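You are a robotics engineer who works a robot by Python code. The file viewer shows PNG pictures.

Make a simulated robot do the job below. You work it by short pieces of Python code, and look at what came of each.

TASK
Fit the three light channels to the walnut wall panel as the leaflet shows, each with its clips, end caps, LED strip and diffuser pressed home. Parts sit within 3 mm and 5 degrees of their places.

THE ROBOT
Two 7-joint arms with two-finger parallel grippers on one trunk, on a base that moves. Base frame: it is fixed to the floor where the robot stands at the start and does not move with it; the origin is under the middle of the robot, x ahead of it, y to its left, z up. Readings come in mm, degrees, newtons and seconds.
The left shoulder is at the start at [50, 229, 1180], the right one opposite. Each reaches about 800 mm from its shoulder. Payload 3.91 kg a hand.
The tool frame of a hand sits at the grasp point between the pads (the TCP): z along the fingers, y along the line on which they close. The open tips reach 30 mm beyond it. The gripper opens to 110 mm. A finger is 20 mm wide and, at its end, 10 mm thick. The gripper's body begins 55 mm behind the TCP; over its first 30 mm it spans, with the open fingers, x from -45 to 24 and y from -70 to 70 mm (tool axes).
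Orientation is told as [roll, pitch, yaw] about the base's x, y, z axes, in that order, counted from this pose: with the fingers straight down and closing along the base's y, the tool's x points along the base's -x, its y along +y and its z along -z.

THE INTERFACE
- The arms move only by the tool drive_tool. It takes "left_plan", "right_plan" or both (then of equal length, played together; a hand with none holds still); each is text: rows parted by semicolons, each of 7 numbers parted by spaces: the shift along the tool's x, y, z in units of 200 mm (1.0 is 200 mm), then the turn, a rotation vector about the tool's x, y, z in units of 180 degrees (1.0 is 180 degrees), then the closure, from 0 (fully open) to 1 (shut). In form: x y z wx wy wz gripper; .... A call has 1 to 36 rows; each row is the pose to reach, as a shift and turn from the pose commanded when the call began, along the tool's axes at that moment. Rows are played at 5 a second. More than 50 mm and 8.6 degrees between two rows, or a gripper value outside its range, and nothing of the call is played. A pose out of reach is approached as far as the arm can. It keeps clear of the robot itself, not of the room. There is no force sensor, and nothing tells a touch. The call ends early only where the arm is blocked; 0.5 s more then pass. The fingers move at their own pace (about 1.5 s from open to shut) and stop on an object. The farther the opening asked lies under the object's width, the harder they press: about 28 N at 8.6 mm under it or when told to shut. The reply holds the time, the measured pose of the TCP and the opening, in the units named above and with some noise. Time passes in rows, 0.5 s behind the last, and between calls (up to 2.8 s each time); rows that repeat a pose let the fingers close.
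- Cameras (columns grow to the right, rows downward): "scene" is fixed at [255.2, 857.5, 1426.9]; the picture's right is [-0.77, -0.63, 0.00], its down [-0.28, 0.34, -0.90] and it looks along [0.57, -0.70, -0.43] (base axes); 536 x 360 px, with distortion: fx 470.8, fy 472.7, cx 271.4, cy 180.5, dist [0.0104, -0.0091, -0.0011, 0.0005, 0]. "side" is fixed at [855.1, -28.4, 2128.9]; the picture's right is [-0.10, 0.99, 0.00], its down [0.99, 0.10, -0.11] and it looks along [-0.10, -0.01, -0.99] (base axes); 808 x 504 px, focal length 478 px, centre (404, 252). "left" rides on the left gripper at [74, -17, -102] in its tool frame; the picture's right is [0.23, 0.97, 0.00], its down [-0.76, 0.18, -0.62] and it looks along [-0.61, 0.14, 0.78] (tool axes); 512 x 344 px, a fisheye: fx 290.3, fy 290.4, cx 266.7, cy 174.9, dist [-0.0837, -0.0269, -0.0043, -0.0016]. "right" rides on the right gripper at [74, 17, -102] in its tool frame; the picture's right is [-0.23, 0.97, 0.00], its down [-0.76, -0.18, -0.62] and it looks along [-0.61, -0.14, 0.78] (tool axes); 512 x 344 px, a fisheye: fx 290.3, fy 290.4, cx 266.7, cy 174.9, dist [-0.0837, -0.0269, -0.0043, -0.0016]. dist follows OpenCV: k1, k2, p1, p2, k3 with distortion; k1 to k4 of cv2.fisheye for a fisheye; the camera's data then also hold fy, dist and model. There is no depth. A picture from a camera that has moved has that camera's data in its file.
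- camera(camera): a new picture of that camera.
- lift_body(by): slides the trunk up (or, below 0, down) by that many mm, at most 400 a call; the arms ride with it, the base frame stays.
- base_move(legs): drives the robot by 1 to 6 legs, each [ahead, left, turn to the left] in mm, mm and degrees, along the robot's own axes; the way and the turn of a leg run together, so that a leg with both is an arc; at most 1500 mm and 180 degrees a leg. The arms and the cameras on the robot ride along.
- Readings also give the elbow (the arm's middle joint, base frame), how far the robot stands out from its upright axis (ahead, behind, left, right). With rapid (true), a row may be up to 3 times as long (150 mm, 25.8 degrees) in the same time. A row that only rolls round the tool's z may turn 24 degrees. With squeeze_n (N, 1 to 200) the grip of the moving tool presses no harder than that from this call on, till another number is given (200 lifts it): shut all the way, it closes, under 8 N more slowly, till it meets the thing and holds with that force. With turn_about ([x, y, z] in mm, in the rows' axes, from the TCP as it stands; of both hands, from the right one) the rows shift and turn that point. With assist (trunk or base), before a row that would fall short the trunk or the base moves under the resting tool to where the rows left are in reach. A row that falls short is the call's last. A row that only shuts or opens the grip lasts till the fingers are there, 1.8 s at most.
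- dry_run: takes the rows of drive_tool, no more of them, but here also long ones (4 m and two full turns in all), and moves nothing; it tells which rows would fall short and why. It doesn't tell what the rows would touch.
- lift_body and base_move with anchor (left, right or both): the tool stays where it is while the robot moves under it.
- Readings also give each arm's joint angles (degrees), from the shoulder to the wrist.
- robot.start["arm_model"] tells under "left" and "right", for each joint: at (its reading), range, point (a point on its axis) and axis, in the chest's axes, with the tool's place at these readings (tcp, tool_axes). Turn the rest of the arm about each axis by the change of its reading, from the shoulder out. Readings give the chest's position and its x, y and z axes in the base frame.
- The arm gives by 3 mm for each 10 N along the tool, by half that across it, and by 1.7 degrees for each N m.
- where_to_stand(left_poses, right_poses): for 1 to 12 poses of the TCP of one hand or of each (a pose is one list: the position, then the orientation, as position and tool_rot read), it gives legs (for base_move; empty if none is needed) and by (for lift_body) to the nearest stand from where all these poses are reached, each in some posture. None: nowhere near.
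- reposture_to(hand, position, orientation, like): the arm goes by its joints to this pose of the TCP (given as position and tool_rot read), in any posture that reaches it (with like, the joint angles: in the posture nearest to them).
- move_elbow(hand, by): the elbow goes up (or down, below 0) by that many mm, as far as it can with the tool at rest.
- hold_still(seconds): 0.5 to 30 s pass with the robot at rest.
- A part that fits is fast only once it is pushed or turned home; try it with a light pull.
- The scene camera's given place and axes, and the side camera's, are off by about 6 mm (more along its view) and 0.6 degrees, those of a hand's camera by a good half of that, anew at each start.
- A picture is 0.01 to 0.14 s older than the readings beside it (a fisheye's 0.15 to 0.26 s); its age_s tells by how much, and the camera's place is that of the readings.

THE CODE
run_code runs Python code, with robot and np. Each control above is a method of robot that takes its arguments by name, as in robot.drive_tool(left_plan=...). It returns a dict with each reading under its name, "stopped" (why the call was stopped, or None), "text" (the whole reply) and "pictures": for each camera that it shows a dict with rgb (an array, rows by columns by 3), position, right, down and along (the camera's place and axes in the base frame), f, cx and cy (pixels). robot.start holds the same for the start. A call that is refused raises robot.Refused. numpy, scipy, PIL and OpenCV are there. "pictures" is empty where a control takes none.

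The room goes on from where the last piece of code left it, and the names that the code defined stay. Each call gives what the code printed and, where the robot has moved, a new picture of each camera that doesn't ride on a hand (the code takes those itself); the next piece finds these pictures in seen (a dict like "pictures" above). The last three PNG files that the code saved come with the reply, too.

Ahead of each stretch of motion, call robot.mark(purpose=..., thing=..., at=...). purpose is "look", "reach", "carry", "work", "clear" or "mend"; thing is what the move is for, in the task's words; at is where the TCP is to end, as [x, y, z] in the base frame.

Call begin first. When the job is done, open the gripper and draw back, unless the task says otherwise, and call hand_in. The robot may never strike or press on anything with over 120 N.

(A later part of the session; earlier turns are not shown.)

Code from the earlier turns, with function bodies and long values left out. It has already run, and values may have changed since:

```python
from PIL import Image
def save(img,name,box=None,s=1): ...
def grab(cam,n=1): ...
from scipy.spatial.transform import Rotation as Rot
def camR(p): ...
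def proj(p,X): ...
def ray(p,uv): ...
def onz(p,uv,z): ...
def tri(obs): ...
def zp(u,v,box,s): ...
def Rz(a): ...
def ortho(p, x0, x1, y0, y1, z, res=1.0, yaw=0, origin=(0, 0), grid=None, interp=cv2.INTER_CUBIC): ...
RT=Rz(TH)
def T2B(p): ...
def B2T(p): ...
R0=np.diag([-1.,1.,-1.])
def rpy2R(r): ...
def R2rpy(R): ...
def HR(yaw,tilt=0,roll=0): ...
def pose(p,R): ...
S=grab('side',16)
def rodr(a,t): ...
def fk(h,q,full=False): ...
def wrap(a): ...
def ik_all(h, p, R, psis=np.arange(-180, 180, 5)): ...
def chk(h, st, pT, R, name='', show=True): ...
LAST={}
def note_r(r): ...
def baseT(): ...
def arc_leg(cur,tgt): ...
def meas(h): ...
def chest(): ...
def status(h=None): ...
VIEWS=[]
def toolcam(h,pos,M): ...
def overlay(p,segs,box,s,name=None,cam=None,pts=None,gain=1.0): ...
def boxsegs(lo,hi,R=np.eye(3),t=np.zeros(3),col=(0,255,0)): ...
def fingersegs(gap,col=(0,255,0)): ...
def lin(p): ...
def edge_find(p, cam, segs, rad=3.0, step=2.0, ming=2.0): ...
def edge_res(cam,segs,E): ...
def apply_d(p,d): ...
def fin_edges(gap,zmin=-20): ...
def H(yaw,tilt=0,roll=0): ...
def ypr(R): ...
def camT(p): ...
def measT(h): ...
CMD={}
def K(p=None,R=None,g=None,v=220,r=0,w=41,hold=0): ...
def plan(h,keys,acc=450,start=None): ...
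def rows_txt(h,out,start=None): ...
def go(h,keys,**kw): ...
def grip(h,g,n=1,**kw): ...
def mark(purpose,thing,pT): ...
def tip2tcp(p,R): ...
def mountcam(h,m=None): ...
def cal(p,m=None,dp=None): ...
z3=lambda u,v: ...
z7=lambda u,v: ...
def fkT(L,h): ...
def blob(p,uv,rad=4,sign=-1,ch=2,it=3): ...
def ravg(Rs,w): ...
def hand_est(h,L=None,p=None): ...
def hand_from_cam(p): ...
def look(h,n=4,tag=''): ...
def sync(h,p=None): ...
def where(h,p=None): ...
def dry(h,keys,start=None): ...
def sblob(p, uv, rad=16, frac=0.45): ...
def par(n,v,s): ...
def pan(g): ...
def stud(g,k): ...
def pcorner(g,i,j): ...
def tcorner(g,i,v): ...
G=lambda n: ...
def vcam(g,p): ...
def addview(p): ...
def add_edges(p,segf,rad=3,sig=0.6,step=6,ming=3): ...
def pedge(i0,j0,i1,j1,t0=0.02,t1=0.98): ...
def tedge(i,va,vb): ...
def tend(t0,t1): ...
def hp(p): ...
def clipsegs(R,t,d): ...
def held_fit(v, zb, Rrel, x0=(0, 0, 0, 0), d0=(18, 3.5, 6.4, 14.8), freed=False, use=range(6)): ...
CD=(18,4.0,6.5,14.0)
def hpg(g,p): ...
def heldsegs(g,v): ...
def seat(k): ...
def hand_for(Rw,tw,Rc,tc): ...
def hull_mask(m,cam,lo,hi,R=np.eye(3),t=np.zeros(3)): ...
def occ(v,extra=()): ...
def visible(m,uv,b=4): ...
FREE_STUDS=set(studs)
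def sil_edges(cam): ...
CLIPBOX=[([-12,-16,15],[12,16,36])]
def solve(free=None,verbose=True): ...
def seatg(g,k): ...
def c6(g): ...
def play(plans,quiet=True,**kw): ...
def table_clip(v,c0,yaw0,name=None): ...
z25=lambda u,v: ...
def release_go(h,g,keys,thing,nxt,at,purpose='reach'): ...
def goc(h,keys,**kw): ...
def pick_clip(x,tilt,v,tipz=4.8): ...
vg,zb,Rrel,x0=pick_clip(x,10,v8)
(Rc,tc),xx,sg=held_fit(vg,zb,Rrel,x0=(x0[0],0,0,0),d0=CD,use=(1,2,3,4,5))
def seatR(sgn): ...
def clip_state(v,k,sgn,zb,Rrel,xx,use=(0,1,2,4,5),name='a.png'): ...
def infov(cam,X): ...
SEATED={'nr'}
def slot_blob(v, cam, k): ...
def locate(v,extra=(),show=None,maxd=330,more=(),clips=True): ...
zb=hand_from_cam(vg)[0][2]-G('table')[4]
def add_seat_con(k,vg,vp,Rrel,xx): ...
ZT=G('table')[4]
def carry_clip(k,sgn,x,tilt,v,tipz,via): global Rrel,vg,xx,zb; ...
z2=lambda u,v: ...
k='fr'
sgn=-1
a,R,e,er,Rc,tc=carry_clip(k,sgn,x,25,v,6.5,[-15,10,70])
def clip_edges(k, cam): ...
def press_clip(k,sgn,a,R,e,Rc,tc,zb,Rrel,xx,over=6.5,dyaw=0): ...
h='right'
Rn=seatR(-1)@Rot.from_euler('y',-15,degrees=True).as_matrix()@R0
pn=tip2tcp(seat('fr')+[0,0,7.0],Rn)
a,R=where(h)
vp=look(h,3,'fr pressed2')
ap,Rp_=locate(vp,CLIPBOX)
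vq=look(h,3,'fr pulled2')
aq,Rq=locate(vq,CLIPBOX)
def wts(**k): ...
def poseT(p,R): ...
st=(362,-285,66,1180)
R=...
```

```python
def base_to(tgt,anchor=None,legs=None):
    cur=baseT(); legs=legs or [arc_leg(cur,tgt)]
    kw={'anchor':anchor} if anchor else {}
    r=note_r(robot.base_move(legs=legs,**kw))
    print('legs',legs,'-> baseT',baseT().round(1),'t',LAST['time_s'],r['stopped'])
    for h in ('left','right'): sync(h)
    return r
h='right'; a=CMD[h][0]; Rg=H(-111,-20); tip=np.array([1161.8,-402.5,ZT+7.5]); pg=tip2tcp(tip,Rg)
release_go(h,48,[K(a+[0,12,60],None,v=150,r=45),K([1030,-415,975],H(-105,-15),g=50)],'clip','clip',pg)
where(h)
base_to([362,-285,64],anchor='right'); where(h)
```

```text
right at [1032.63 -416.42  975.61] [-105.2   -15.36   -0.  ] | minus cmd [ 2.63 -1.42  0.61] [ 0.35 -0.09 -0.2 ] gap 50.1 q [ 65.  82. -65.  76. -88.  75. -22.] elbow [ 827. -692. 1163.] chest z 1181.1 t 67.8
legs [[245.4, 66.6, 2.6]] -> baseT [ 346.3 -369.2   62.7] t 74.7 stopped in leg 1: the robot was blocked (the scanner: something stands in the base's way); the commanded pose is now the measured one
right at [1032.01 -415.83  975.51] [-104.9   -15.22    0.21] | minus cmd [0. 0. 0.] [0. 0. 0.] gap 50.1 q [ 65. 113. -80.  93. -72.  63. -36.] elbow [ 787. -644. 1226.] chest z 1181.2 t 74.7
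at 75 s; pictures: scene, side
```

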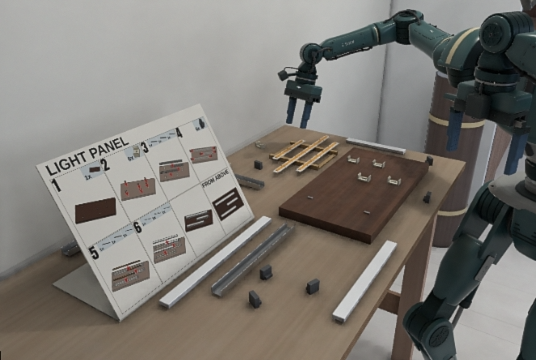

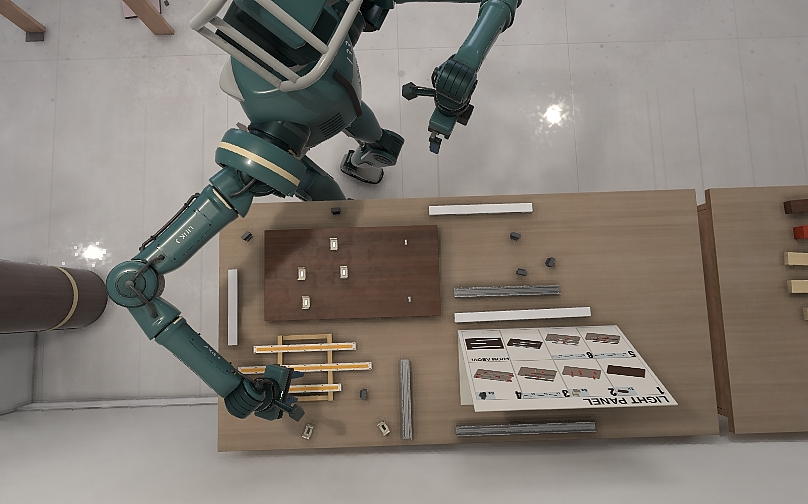

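```python
mark('reach','clip',pg)
goc(h,[K(pg-40*Rg[:,2],Rg,g=48,v=150,hold=2)])
v=look('right',4,'clip2 hover'); where('right',v)
x=table_clip(v,tip,-111,'b.png'); save(v['rgb'],'a.png',None,2)
```

```text
right at [1153.1  -424.74  923.27] [-110.79  -19.98   -0.1 ] | minus cmd [-0.12  0.11  0.37] [0.01 0.09 0.24] gap 49.1 q [ 64.  92. -86.  51. -58.  62. -56.] elbow [ 852. -563. 1177.] chest z 1181.2 t 76.3
clip on table [1162.62 -401.83 -112.93]
at 76 s; pictures: scene, side, b.png, a.png
```

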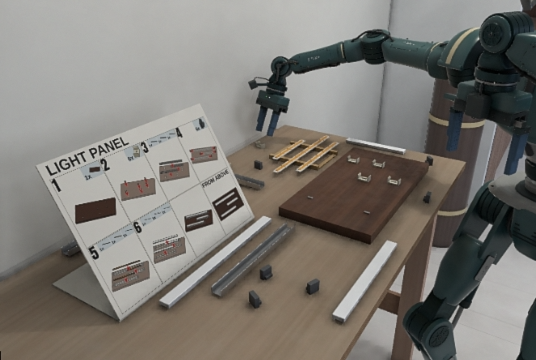

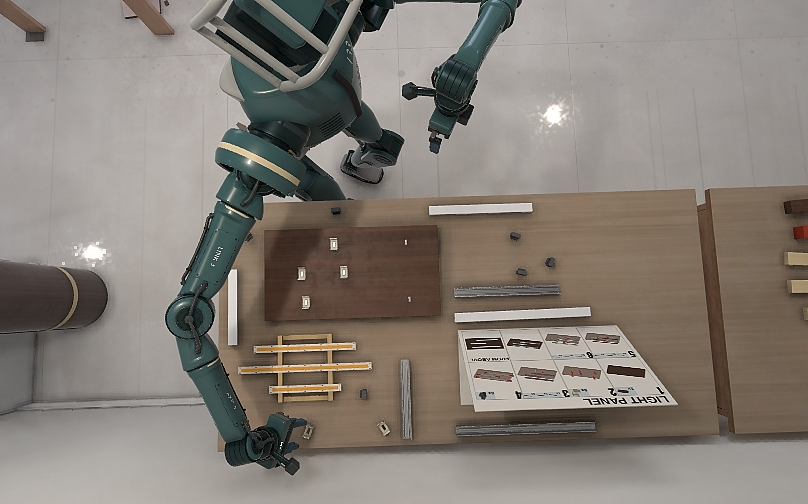

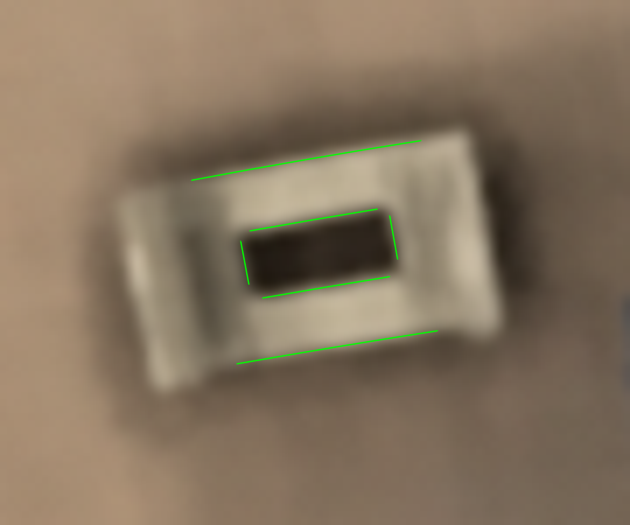

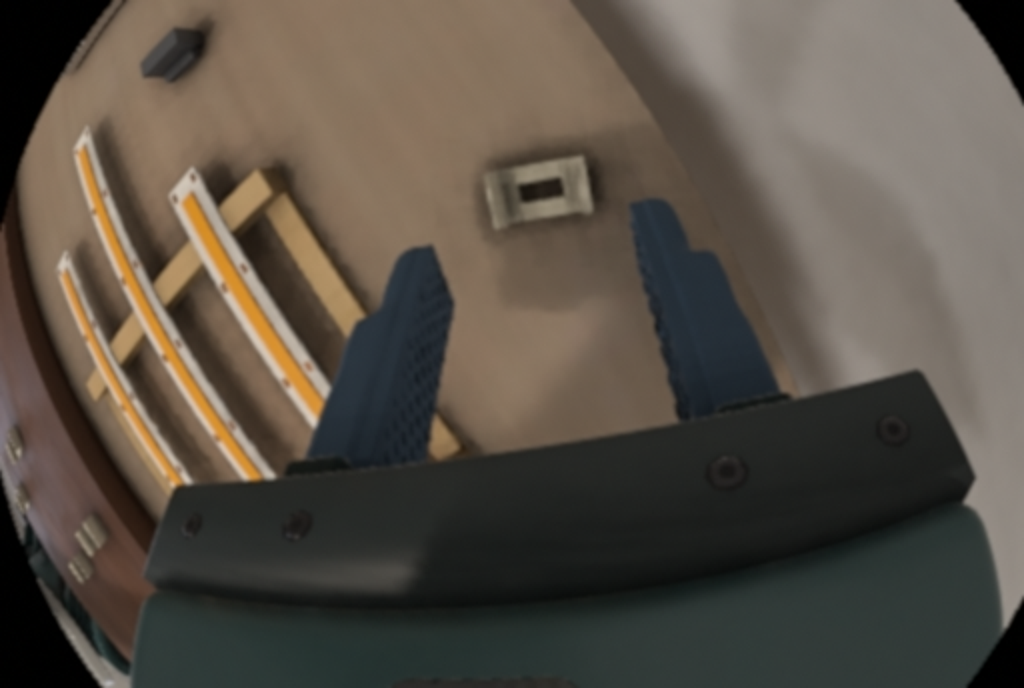

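```python
def corr(h,v,k=1.0):
    # map a wished true pose to a command, from the error seen at view v
    a,R=hp(v); c,Rc_=v['cmd']; dR=Rot.from_rotvec(k*Rot.from_matrix(Rc_@R.T).as_rotvec()).as_matrix()
    return (lambda p:np.asarray(p,float)+k*(c-a)),(lambda Rw:dR@Rw)
def pick_clip(x,tilt,v,tipz):
    h='right'; cp,cR=corr(h,v,0.6); Rg=H(x[2],tilt); pg=tip2tcp([x[0],x[1],ZT+tipz],Rg)
    mark('reach','clip',pg)
    goc(h,[K(cp(pg-14*Rg[:,2]),cR(Rg),44,v=120,r=10),K(cp(pg),None,42,v=70)]); grip(h,0)
    vg=look(h,4,'clip gripped'); a,R=where(h,vg); zb=a[2]-ZT; Rrel=R.T@Rz(np.radians(ypr(R)[0]))
    x0=Rz(np.radians(ypr(R)[0])).T@(np.array([x[0],x[1],ZT])-a)
    return vg,zb,Rrel,x0
def carry_clip(k,sgn,x,tilt,v,tipz,via):
    global vg,zb,Rrel,xx
    vg,zb,Rrel,x0=pick_clip(x,tilt,v,tipz); zb+=0.4
    (Rc,tc),xx,sg=held_fit(vg,zb,Rrel,x0=(x0[0],0,0,0),d0=CD,use=(1,2,3,4,5)); print('expected x',x0)
    if not(28<LAST['right_finger_gap']<32 and abs(xx[0]-x0[0])<2.5): raise RuntimeError('grip looks wrong')
    xx[2]*=0.3; xx[3]=0; Rc=Rrel@Rz(np.radians(xx[2]))
    pt,Rt=hand_for(seatR(sgn),seat(k),Rc,tc); a=CMD['right'][0]
    mark('carry','clip',pt)
    goc('right',[K(a+via,None,v=150,r=50),K(pt+[15,-5,70],Rt,r=55),K(pt+[0,0,7.5],None,v=110,hold=2)])
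    v=look('right',4,k+' close'); where('right',v); FREE_STUDS.discard(k)
    save(v['rgb'],'b.png',None,1.6)
    return clip_state(v,k,sgn,zb,Rrel,xx)
def press_clip(k,v,e,tc,over=8.5,dyaw=0):
    h='right'; a,R=hp(v); cp,cR=corr(h,v); R1=Rz(np.radians(dyaw))@R; tgt=a+R@tc-e-R1@tc
    mark('work','clip',tgt)
    go(h,[K(cp(tgt+[0,0,min(5,e[2]-0.5)]),cR(R1),v=18,r=1),K(cp(tgt+[0,0,-over]),None,v=18,hold=1)])
    vp=look(h,3,k+' pressed'); where(h,vp); ap,Rp_=locate(vp,CLIPBOX); ep=ap+Rp_@tc-seat(k); print('pressed: clip minus seat',ep)
    c=proj(vcam(G,vp),ap+Rp_@tc)[0].astype(int); box=(c[0]-36,c[1]-24,c[0]+36,c[1]+40); i1=overlay(vp,[],box,7,gain=1.3)
    if ep[2]>1.8:
        Image.fromarray(i1).save('a.png'); print('NOT SEATED'); return False
    go(h,[K(cp(ap)*[1,1,0]+[0,0,max(cp(ap)[2],ap[2])+2.6],None,v=28,hold=2)])
    vq=look(h,3,k+' pulled'); aq,Rq=locate(vq,CLIPBOX); print('pull: rise',aq-ap); where(h,vq)
    Image.fromarray(np.hstack([i1,overlay(vq,[],box,7,gain=1.3)])).save('a.png')
    ok=(aq-ap)[2]<0.7
    if ok: SEATED.add(k)
    return ok
k='fl'; sgn=-1
a,R,e,er,Rc,tc=carry_clip(k,sgn,x,-20,v,7.5,[-20,-10,70])
```

```text
right at [1158.63 -412.37  884.93] [-112.88  -20.15    0.34] | minus cmd [-0.07 -1.02 -0.15] [ 0.02 -0.3   0.08] gap 29.9 q [ 60.  88. -89.  47. -53.  56. -57.] elbow [ 857. -545. 1162.] chest z 1181.2 t 78.3
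held [-11.22   0.04  -0.26  -0.05  18.01   4.     6.48  14.  ] [-0.15, -0.1, 0.46, -0.02, 0.02]
expected x [-11.26  -0.42 -35.32]
right at [ 834.36 -137.79  917.12] [-90.45 -20.17   0.36] | minus cmd [-0.35  0.48 -0.01] [ 0.02 -0.02  0.03] gap 29.9 q [  60.   78.  -73.  116. -106.   62.   13.] elbow [ 871. -500. 1146.] chest z 1183.2 t 81.8
dp20 [ 0.11  0.23 -0.29  0.02 -0.01  0.02] +- [0.21 0.2  0.29 0.06 0.06 0.06]
  pts [('nl', [0.9, 0.6])] edges [(7, -0.36, 0.53), (11, 0.19, 0.08), (26, 0.31, 0.09)]
held [-11.18   0.01  -0.55  -0.06  18.03   4.     6.51  14.  ] [0.13, -0.27, 0.25, -0.35, 0.06]
clip minus seat [-0.26  0.69  7.21] [-0.02 -0.03 -0.42]
at 82 s; pictures: scene, side, b.png, a.png
```

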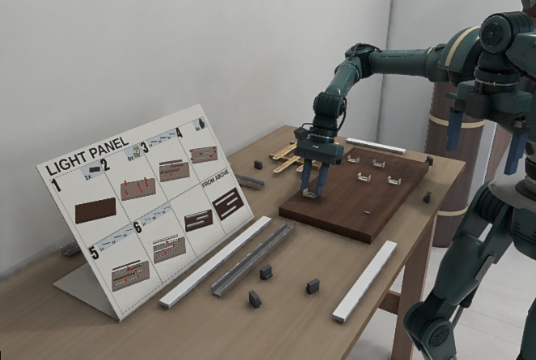

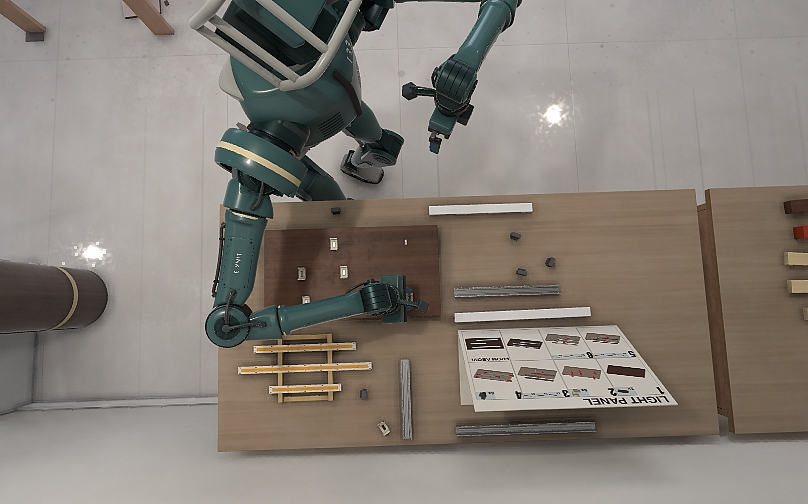

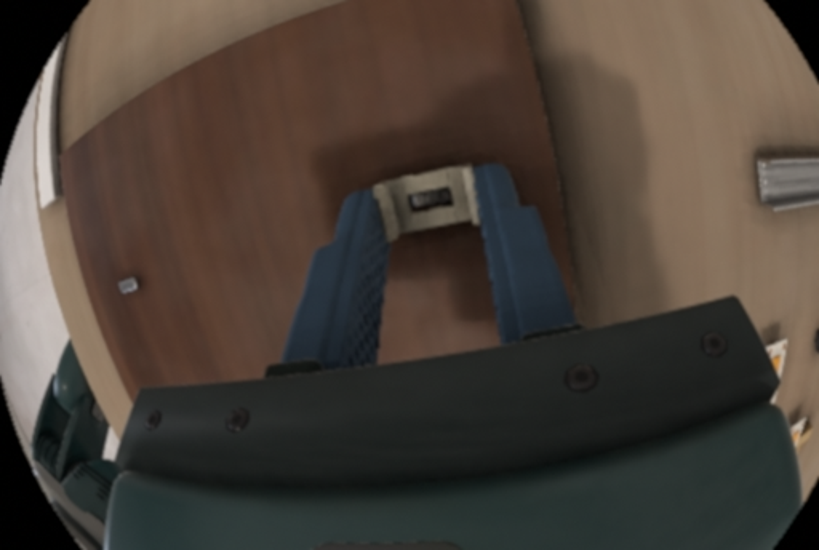

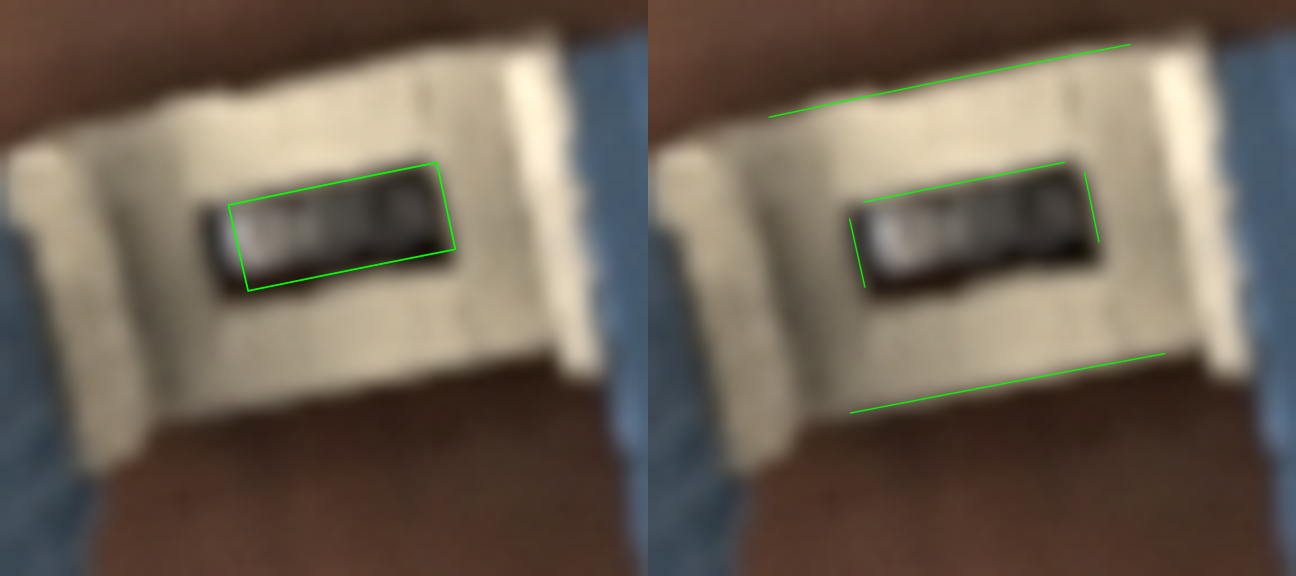

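```python
vv=VIEWS[-1]
print(press_clip(k,vv,np.array([0.15,0.45,7.2]),tc,dyaw=0.2))
solve(verbose=2)
```

```text
right at [ 835.01 -138.14  910.56] [-90.37 -20.71   0.49] | minus cmd [0.41 0.58 9.13] [ 0.55 -0.14 -0.14] gap 29.9 q [  58.   78.  -74.  116. -107.   60.   13.] elbow [ 871. -498. 1143.] chest z 1184.1 t 83.1
dp21 [-0.41  0.66 -0.21  0.02 -0.    0.02] +- [0.22 0.19 0.28 0.06 0.06 0.06]
  pts [('nl', [0.9, 0.5])] edges [(6, -0.53, 0.35), (12, 0.15, 0.33), (26, 0.34, 0.09)]
pressed: clip minus seat [-0.06  1.1   0.84]
dp22 [ 0.28  0.4   0.14  0.02 -0.    0.02] +- [0.21 0.2  0.29 0.06 0.06 0.06]
  pts [('nl', [1.0, 0.7])] edges [(6, -0.31, 0.35), (11, 0.13, 0.09), (26, 0.37, 0.11)]
pull: rise [0.1  0.38 0.05]
right at [ 834.42 -137.5   910.26] [-90.39 -20.23   0.21] | minus cmd [-0.42  0.68 -2.98] [ 0.08  0.13 -0.06] gap 29.9 q [  59.   78.  -73.  116. -107.   60.   13.] elbow [ 871. -498. 1143.] chest z 1182.8 t 84.2
True
m_right [  71.62   15.99 -100.56   -0.37   -0.14   -0.03] +- [0.32 0.21 0.98 0.05 0.06 0.06]
m_left [  74.  -17. -102.    0.   -0.    0.] +- [2.5 2.5 2.5 0.3 0.3 0.3]
c_side [ 0.25 -0.88 -1.22 -0.06  0.05  0.5 ] +- [3.15 3.18 2.13 0.14 0.14 0.09]
c_scene [ 0.3  -3.45 -1.5  -0.05  0.14  0.05] +- [3.07 2.81 5.21 0.12 0.14 0.17]
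panel [ 758.47 -276.     -0.59  875.06  238.76  459.35] +- [0.17 0.37 0.07 1.   0.43 0.99]
table [ 556.43 1205.48 -635.94   -0.47  850.84] +- [0.64 1.09 0.53 0.09 1.06]
studz [3.31] +- [0.26]
stripz [863.75] +- [2.61]
s_nr [-75.26 -45.58] +- [0.22 0.44]
s_nl [-75.6  144.76] +- [0.41 0.46]
s_mr [   0.11 -130.41] +- [0.21 0.43]
s_ml [  0.02 -20.35] +- [0.27 0.43]
s_fr [  74.82 -119.93] +- [0.24 0.44]
s_fl [ 74.76 149.26] +- [0.49 0.68]
h6 [0.46 0.04] +- [0.28 0.13]
h_mr [ 7.15 -0.04] +- [0.32 0.12]
cost 86.9 n 1638
at 84 s; pictures: scene, side, a.png
```

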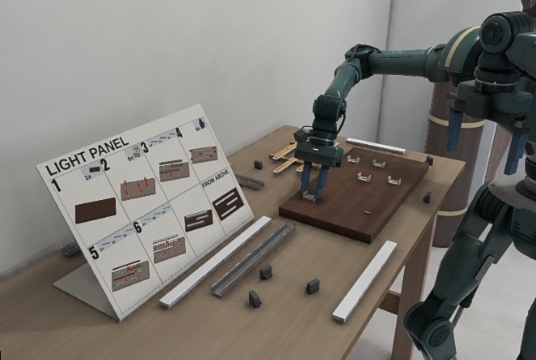

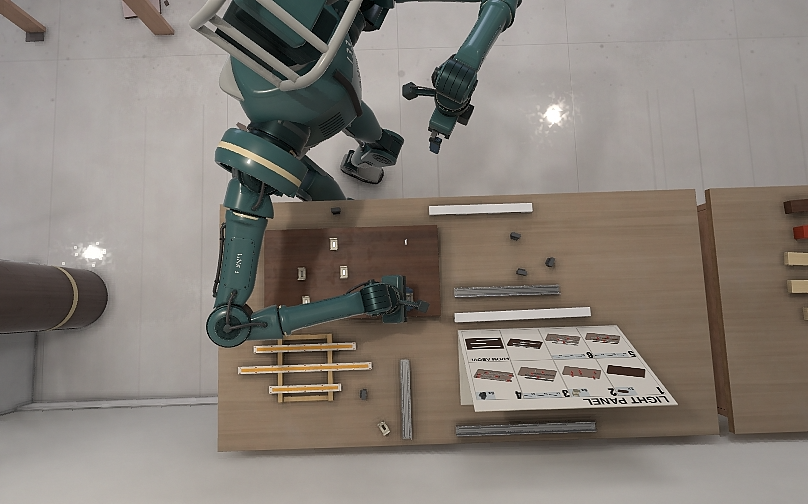

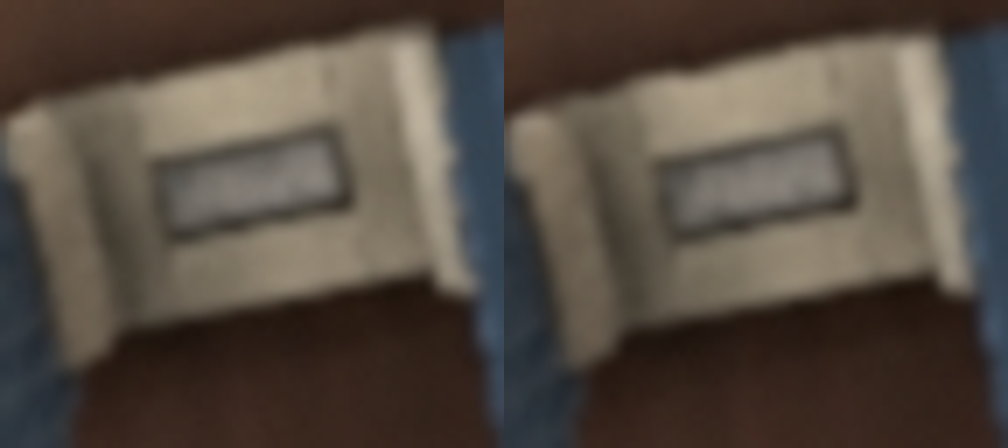

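```python
ZT=G('table')[4]-0.4
cs=cal(S); save(ortho(dict(cs,flt=S['flt']),1120,1200,-245,-165,ZT+5,0.2,grid=20),'c.png')
h='right'; a=CMD[h][0]; Rg=H(-60,15); tip=np.array([1159.5,-205.5,ZT+7]); pg=tip2tcp(tip,Rg)
release_go(h,48,[K(a+[0,-12,60],None,v=150,r=45),K([1030,-185,975],H(-68,8),g=50)],'clip','clip',pg)
base_to([342,-230,62.7],anchor='right'); where(h)
mark('reach','clip',pg)
goc(h,[K(pg-40*Rg[:,2],Rg,g=48,v=150,hold=2)])
v=look('right',4,'clip1 hover'); where('right',v)
x=table_clip(v,tip,-60,'b.png'); save(v['rgb'],'a.png',None,2)
```

```text
legs [[121.8, 67.6, 0.0]] -> baseT [ 339.2 -230.3   62.7] t 90.3 None
right at [1031.42 -187.08  973.65] [-68.29   7.91  -0.14] | minus cmd [0. 0. 0.] [0. 0. 0.] gap 50.0 q [ 70.  89. -74.  86. -96.  92. -52.] elbow [ 852. -411. 1182.] chest z 1181.3 t 90.3
right at [1149.79 -189.53  925.32] [-60.1   14.98   0.06] | minus cmd [-0.65  0.28  0.27] [ 0.05 -0.04 -0.09] gap 47.8 q [  71.   69.  -74.   44. -108.   85.  -82.] elbow [ 874. -307. 1144.] chest z 1181.3 t 92.0
clip on table [1162.33 -206.44  -58.69]
at 92 s; pictures: scene, side, c.png, b.png, a.png
```

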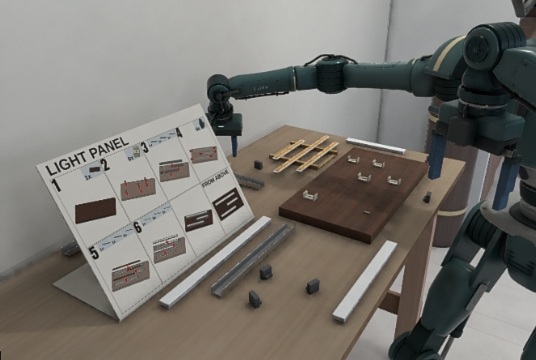

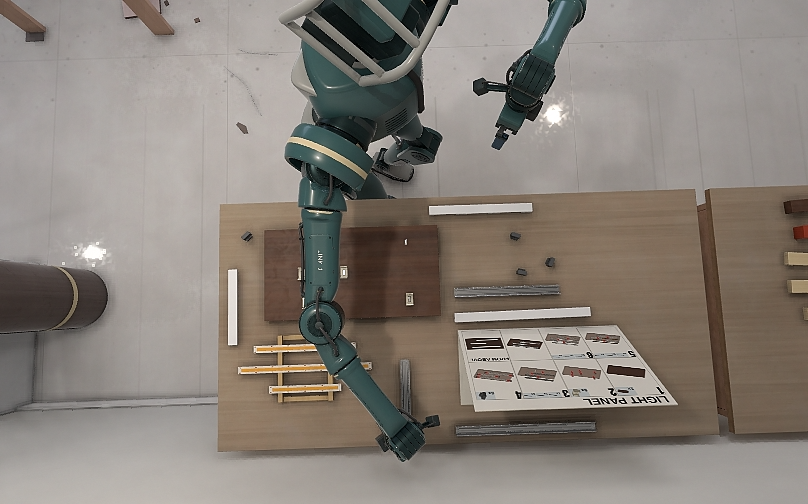

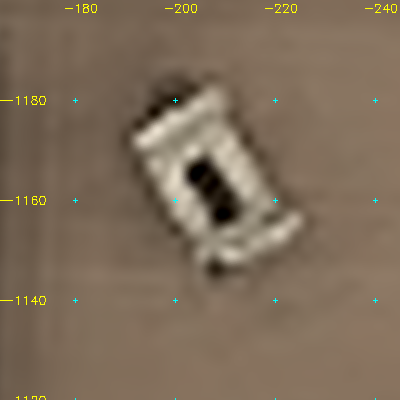

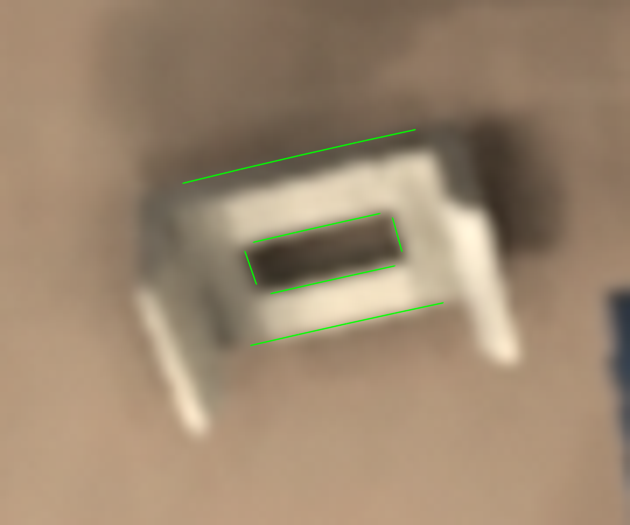

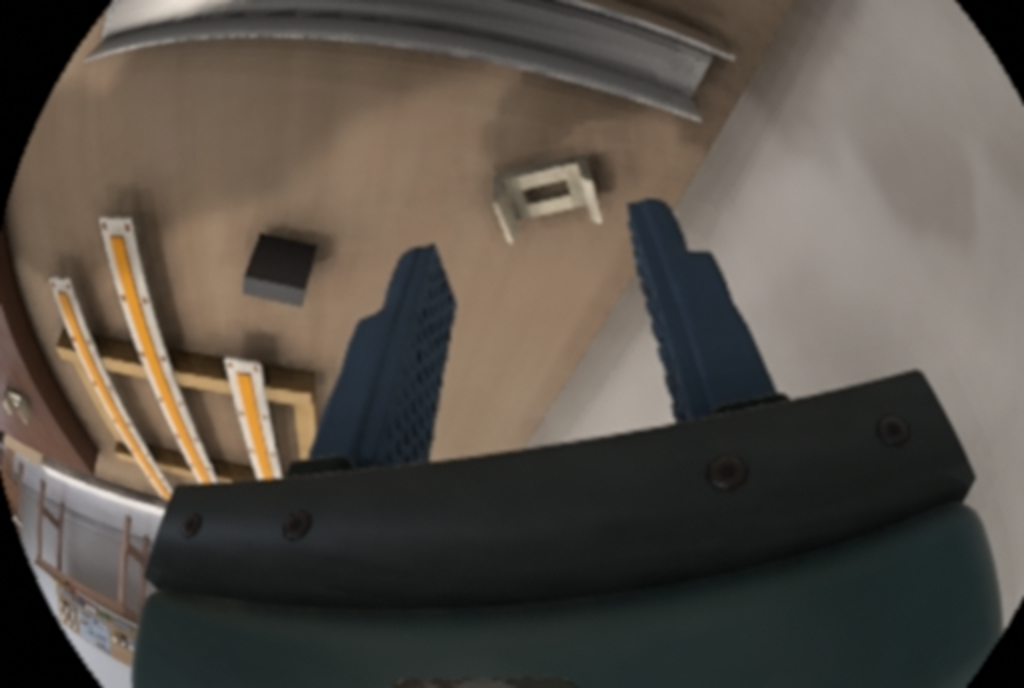

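```python
v_c1=v
k='nl'; sgn=-1
a,R,e,er,Rc,tc=carry_clip(k,sgn,x,15,v,6.8,[-20,10,70])
```

```text
right at [1158.59 -200.15  885.42] [-58.59  15.05   0.02] | minus cmd [-0.1  -0.18 -0.64] [-0.   -0.07  0.05] gap 29.8 q [  66.   66.  -74.   37. -106.   79.  -86.] elbow [ 872. -297. 1130.] chest z 1181.3 t 93.8
held [ 7.93 -0.02 -0.3   0.01 18.    4.    6.5  14.  ] [-0.0, -0.02, 0.01, 0.35, -0.18]
expected x [  7.32  -0.09 -34.98]
right at [ 684.16 -122.48  916.95] [-90.54  15.01   0.1 ] | minus cmd [-0.29  0.05 -0.99] [ 0.03 -0.08 -0.02] gap 29.8 q [ 61.  67. -79. 137. -99.  99.  43.] elbow [ 869. -311. 1121.] chest z 1182.6 t 97.5
dp23 [-0.14 -0.    0.34 -0.    0.02 -0.01] +- [0.24 0.6  0.27 0.06 0.05 0.06]
  pts [] edges [(8, -0.06, 0.06), (7, 0.18, 0.22), (21, -0.13, 0.48)]
held [ 7.7  -0.28 -0.17 -1.06 18.01  4.03  6.49 14.  ] [0.2, -0.09, -0.28, -0.38, 0.36]
clip minus seat [-0.67  0.31  6.84] [-1.03 -0.04 -0.11]
at 98 s; pictures: scene, side, b.png, a.png
```

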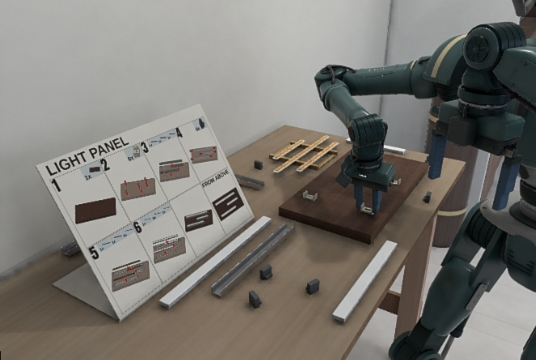

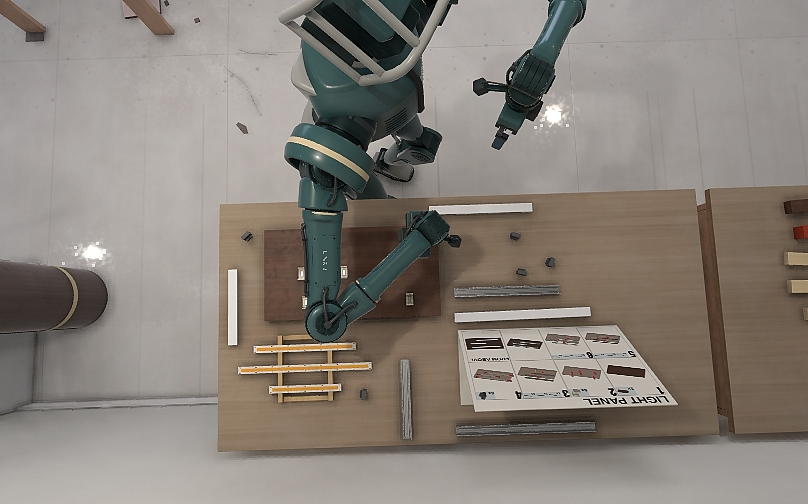

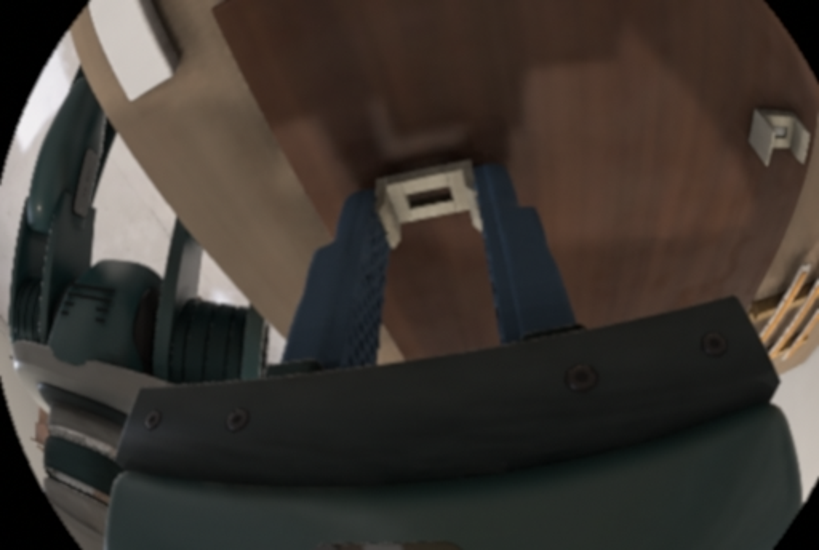

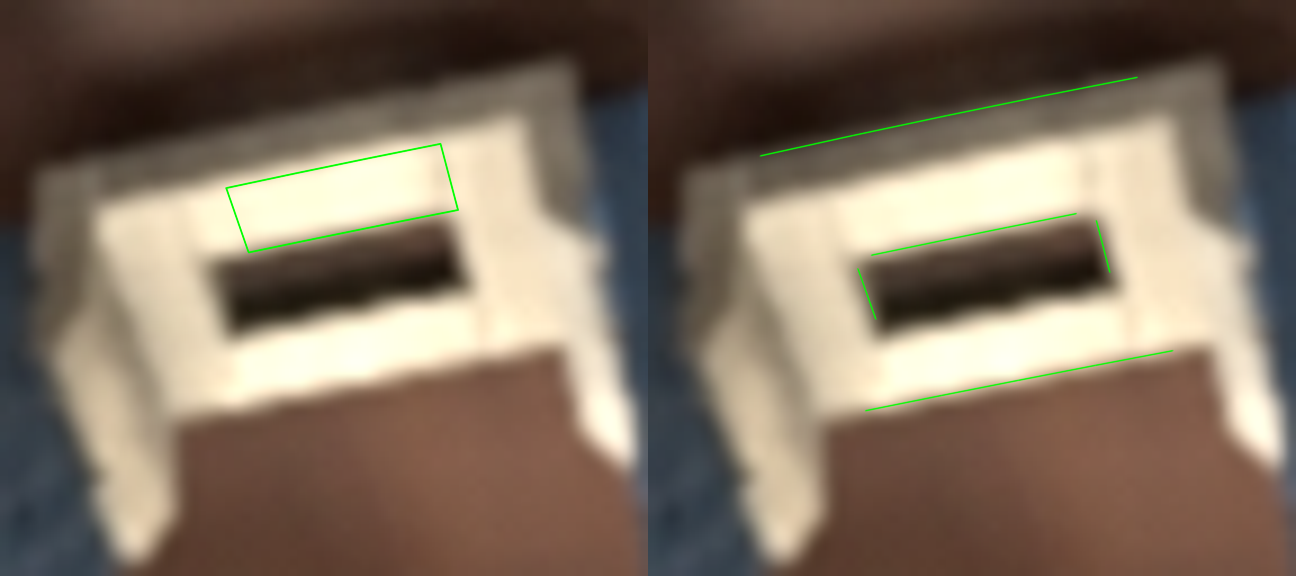

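```python
vv=VIEWS[-1]; cam=vcam(G,vv)
def clipfull(R,t,col=(0,255,0)):
    s=boxsegs([-9,-14,0],[9,14,4],R,t,col)
    for sg in (1,-1): s+=[(R@np.array(a)+t,R@np.array(b)+t,col) for a,b in (([-9,sg*15.2,15],[9,sg*15.2,15]),([-9,sg*14,4],[-9,sg*15.2,15]),([9,sg*14,4],[9,sg*15.2,15]))]
    return s
i1=overlay(vv,clipfull(seatR(-1),seat('fl')),(455,55,512,115),10,cam=cam,gain=1.6)
i2=overlay(vv,[(pcorner(G,-1,1),pcorner(G,-1,0)),(pcorner(G,-1,1),pcorner(G,0,1))],(110,0,170,60),10,cam=cam,gain=1.6)
Image.fromarray(np.hstack([i1,i2])).save('a.png')
```

```text
at 98 s; pictures: a.png
```

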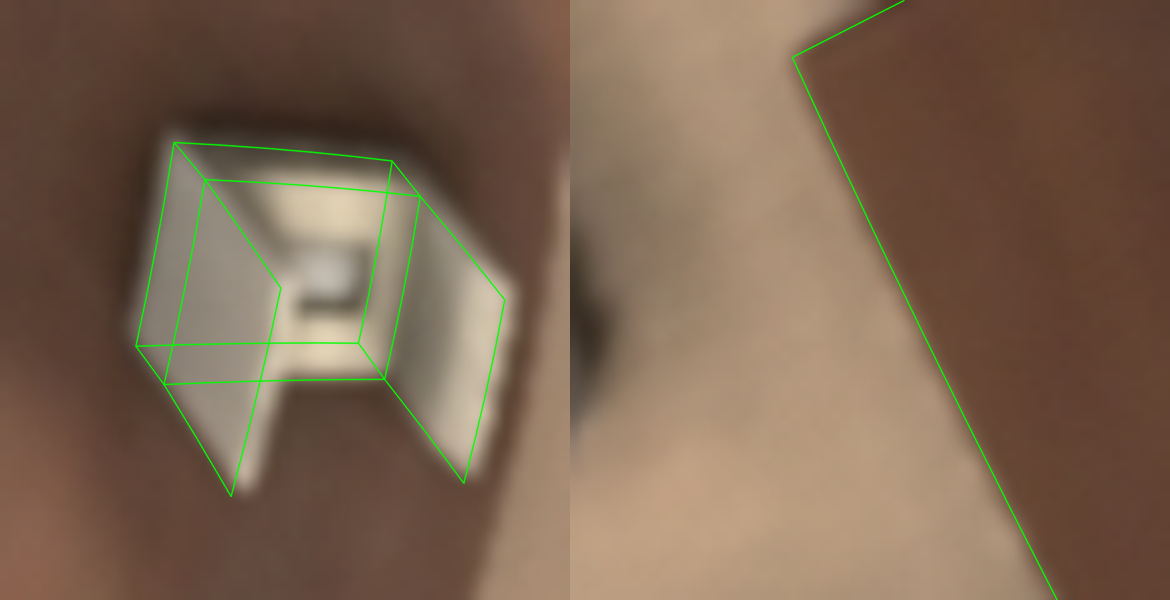

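```python
print(press_clip(k,vv,np.array([-0.5,0.1,6.8]),tc))
c=cal(v_c1)
save(ortho(dict(c,flt=v_c1['flt']),970,1210,-200,-110,ZT+15,0.25,grid=20),'b.png')
cs=cal(S); save(ortho(dict(cs,flt=S['flt']),560,1220,-200,380,ZT+12,0.5,grid=50),'c.png')
```

```text
right at [ 685.29 -122.18  911.21] [-90.53  15.25   0.15] | minus cmd [0.34 0.45 8.57] [-0.2  -0.12  0.  ] gap 29.8 q [ 64.  67. -82. 137. -99.  97.  43.] elbow [ 872. -307. 1121.] chest z 1180.4 t 98.9
dp24 [ 0.1  -0.   -0.22  0.   -0.01  0.  ] +- [0.25 0.6  0.27 0.06 0.05 0.06]
  pts [] edges [(7, 0.02, 0.05), (7, -0.09, 0.16), (22, 0.11, 0.56)]
pressed: clip minus seat [0.76 0.46 0.58]
dp25 [-0.74  0.01 -0.57  0.01  0.04 -0.01] +- [0.25 0.6  0.27 0.06 0.05 0.06]
  pts [] edges [(8, -0.43, 0.1), (7, 0.06, 0.1), (22, -0.04, 0.5)]
pull: rise [ 0.43 -1.38  2.14]
right at [ 686.56 -123.56  913.7 ] [-90.55  15.13   0.07] | minus cmd [ 0.73 -1.33 -0.54] [-0.09 -0.04 -0.04] gap 29.8 q [ 64.  68. -82. 137. -98.  98.  43.] elbow [ 872. -309. 1121.] chest z 1179.6 t 100.0
False
at 100 s; pictures: scene, side, a.png, b.png, c.png
```

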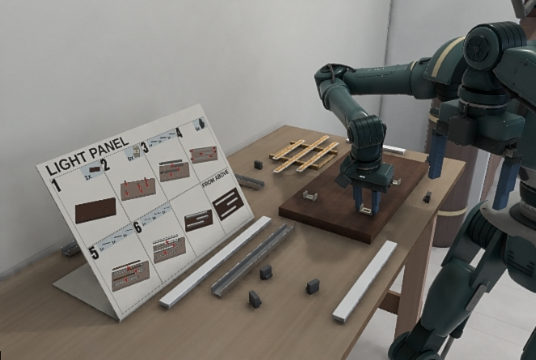

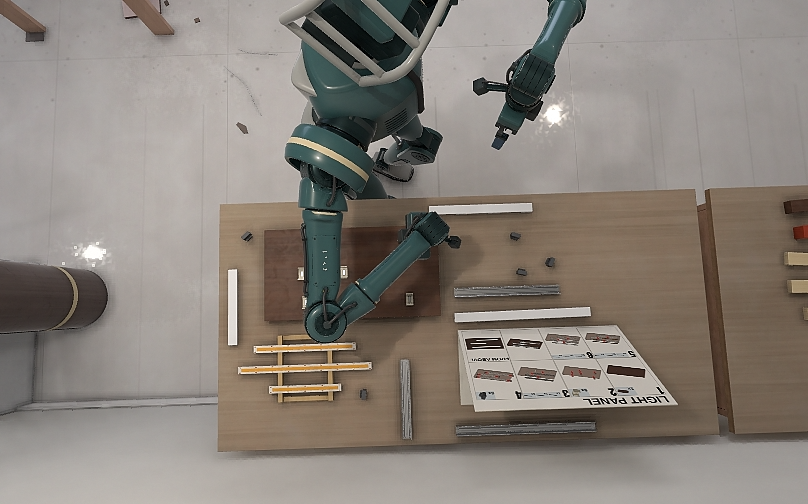

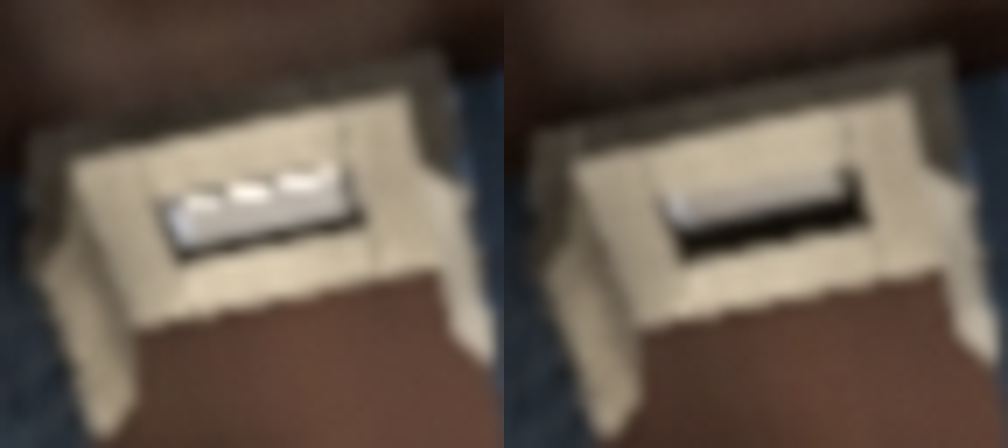

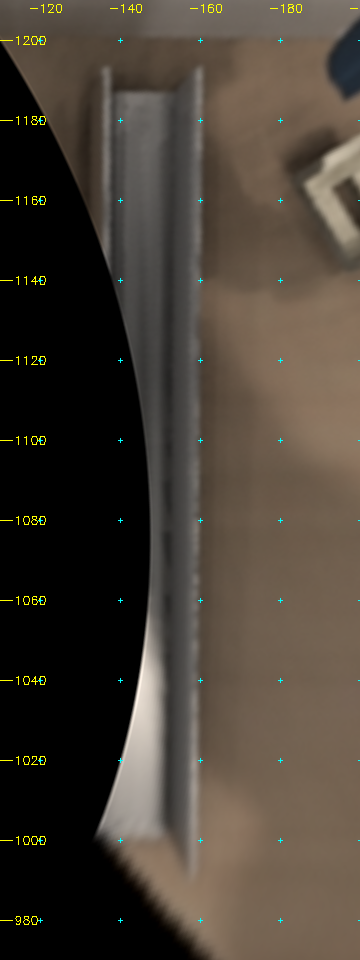

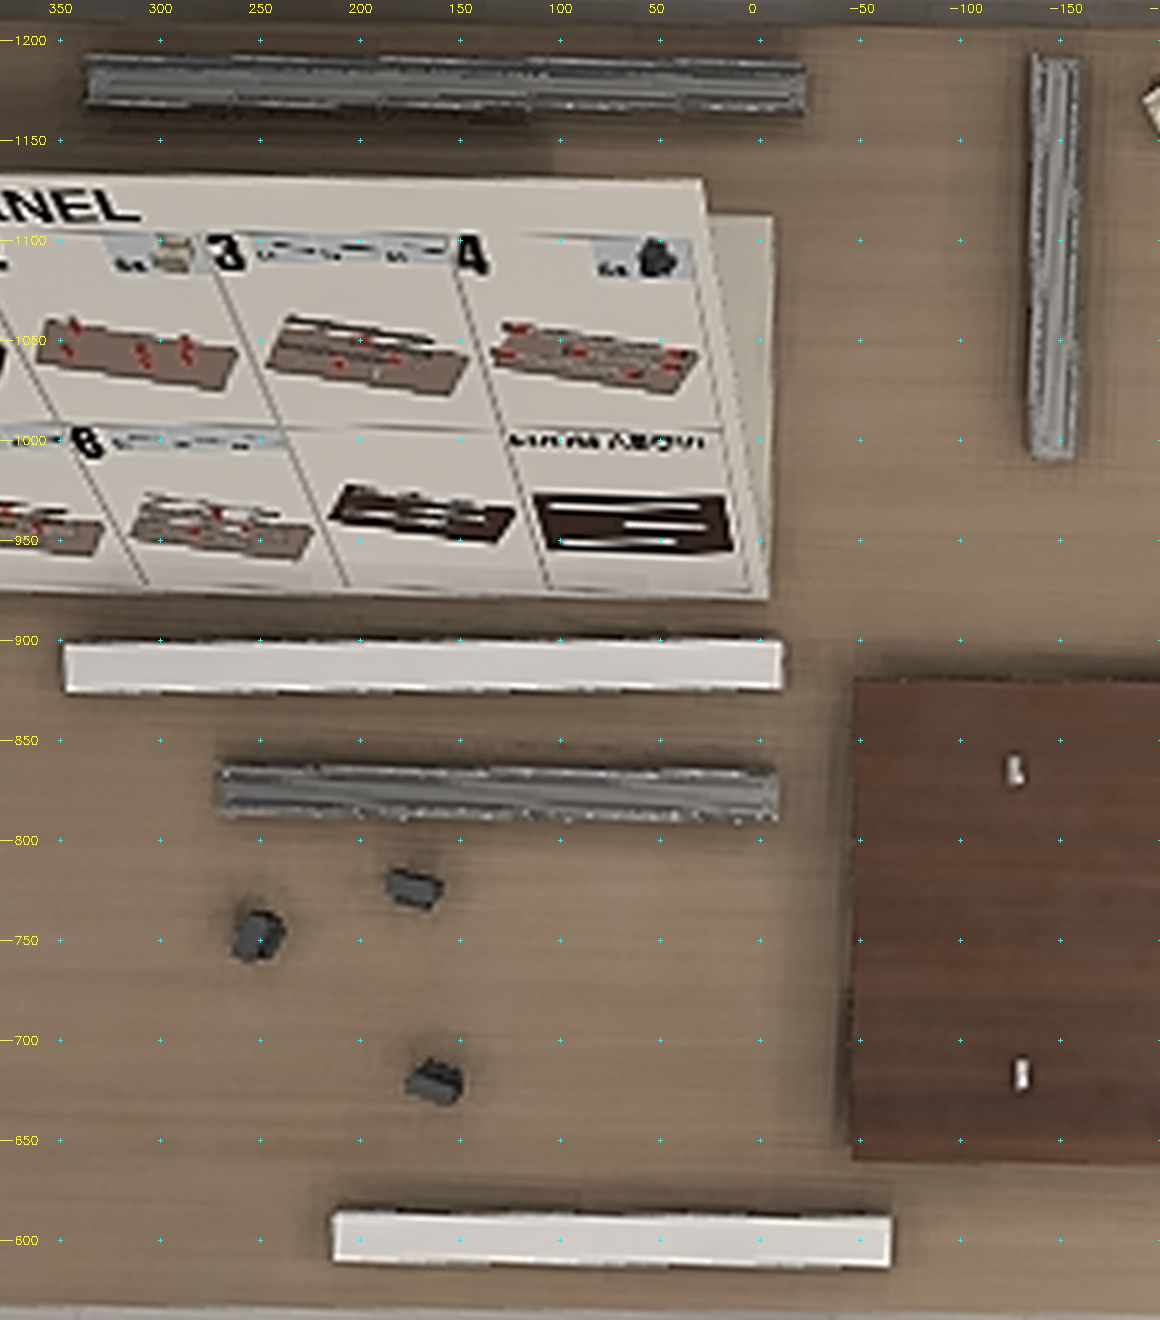

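```python
h='right'; vq=VIEWS[-1]; vp=VIEWS[-2]; ap,_=hp(vp); aq,_=hp(vq)
c0=vp['cmd'][0]
mark('mend','clip',ap)
go(h,[K(np.r_[c0[:2]+[-0.5,0],ap[2]-12],None,v=20,hold=2)])
vp2=look(h,3,'nl pressed2'); where(h,vp2); ap2,Rp_=locate(vp2,CLIPBOX); print('vs first press',ap2-ap)
go(h,[K(np.r_[CMD[h][0][:2],ap2[2]+3.2],None,v=28,hold=2)])
vq2=look(h,3,'nl pulled2'); aq2,Rq=locate(vq2,CLIPBOX); print('pull: rise',aq2-ap2); where(h,vq2)
Image.fromarray(np.hstack([overlay(x_,[],(234,100,306,160),7,gain=1.3) for x_ in (vp,vp2,vq2)])).save('a.png')
```

```text
right at [ 684.96 -122.37  910.73] [-90.59  15.3    0.55] | minus cmd [ 0.5   0.26 11.74] [-0.25 -0.51  0.05] gap 29.8 q [ 64.  67. -82. 137. -99.  98.  43.] elbow [ 874. -305. 1119.] chest z 1180.4 t 101.5
dp26 [ 0.04 -0.    0.08 -0.    0.02 -0.01] +- [0.25 0.6  0.27 0.06 0.05 0.06]
  pts [] edges [(7, -0.11, 0.12), (7, 0.19, 0.19), (22, -0.11, 0.36)]
vs first press [-0.38 -0.2  -0.18]
dp27 [ 0.99 -0.01 -1.71  0.01 -0.02 -0.  ] +- [0.25 0.6  0.27 0.06 0.05 0.06]
  pts [] edges [(8, -0.24, 0.08), (7, 0.05, 0.16), (21, 0.2, 0.4)]
pull: rise [ 0.13 -1.11  2.04]
right at [ 684.14 -123.47  914.55] [-90.49  15.08   0.11] | minus cmd [-0.32 -0.84  0.54] [-0.03 -0.08  0.03] gap 29.8 q [ 64.  68. -82. 138. -98.  98.  43.] elbow [ 869. -309. 1121.] chest z 1180.5 t 102.6
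at 103 s; pictures: scene, side, a.png
```

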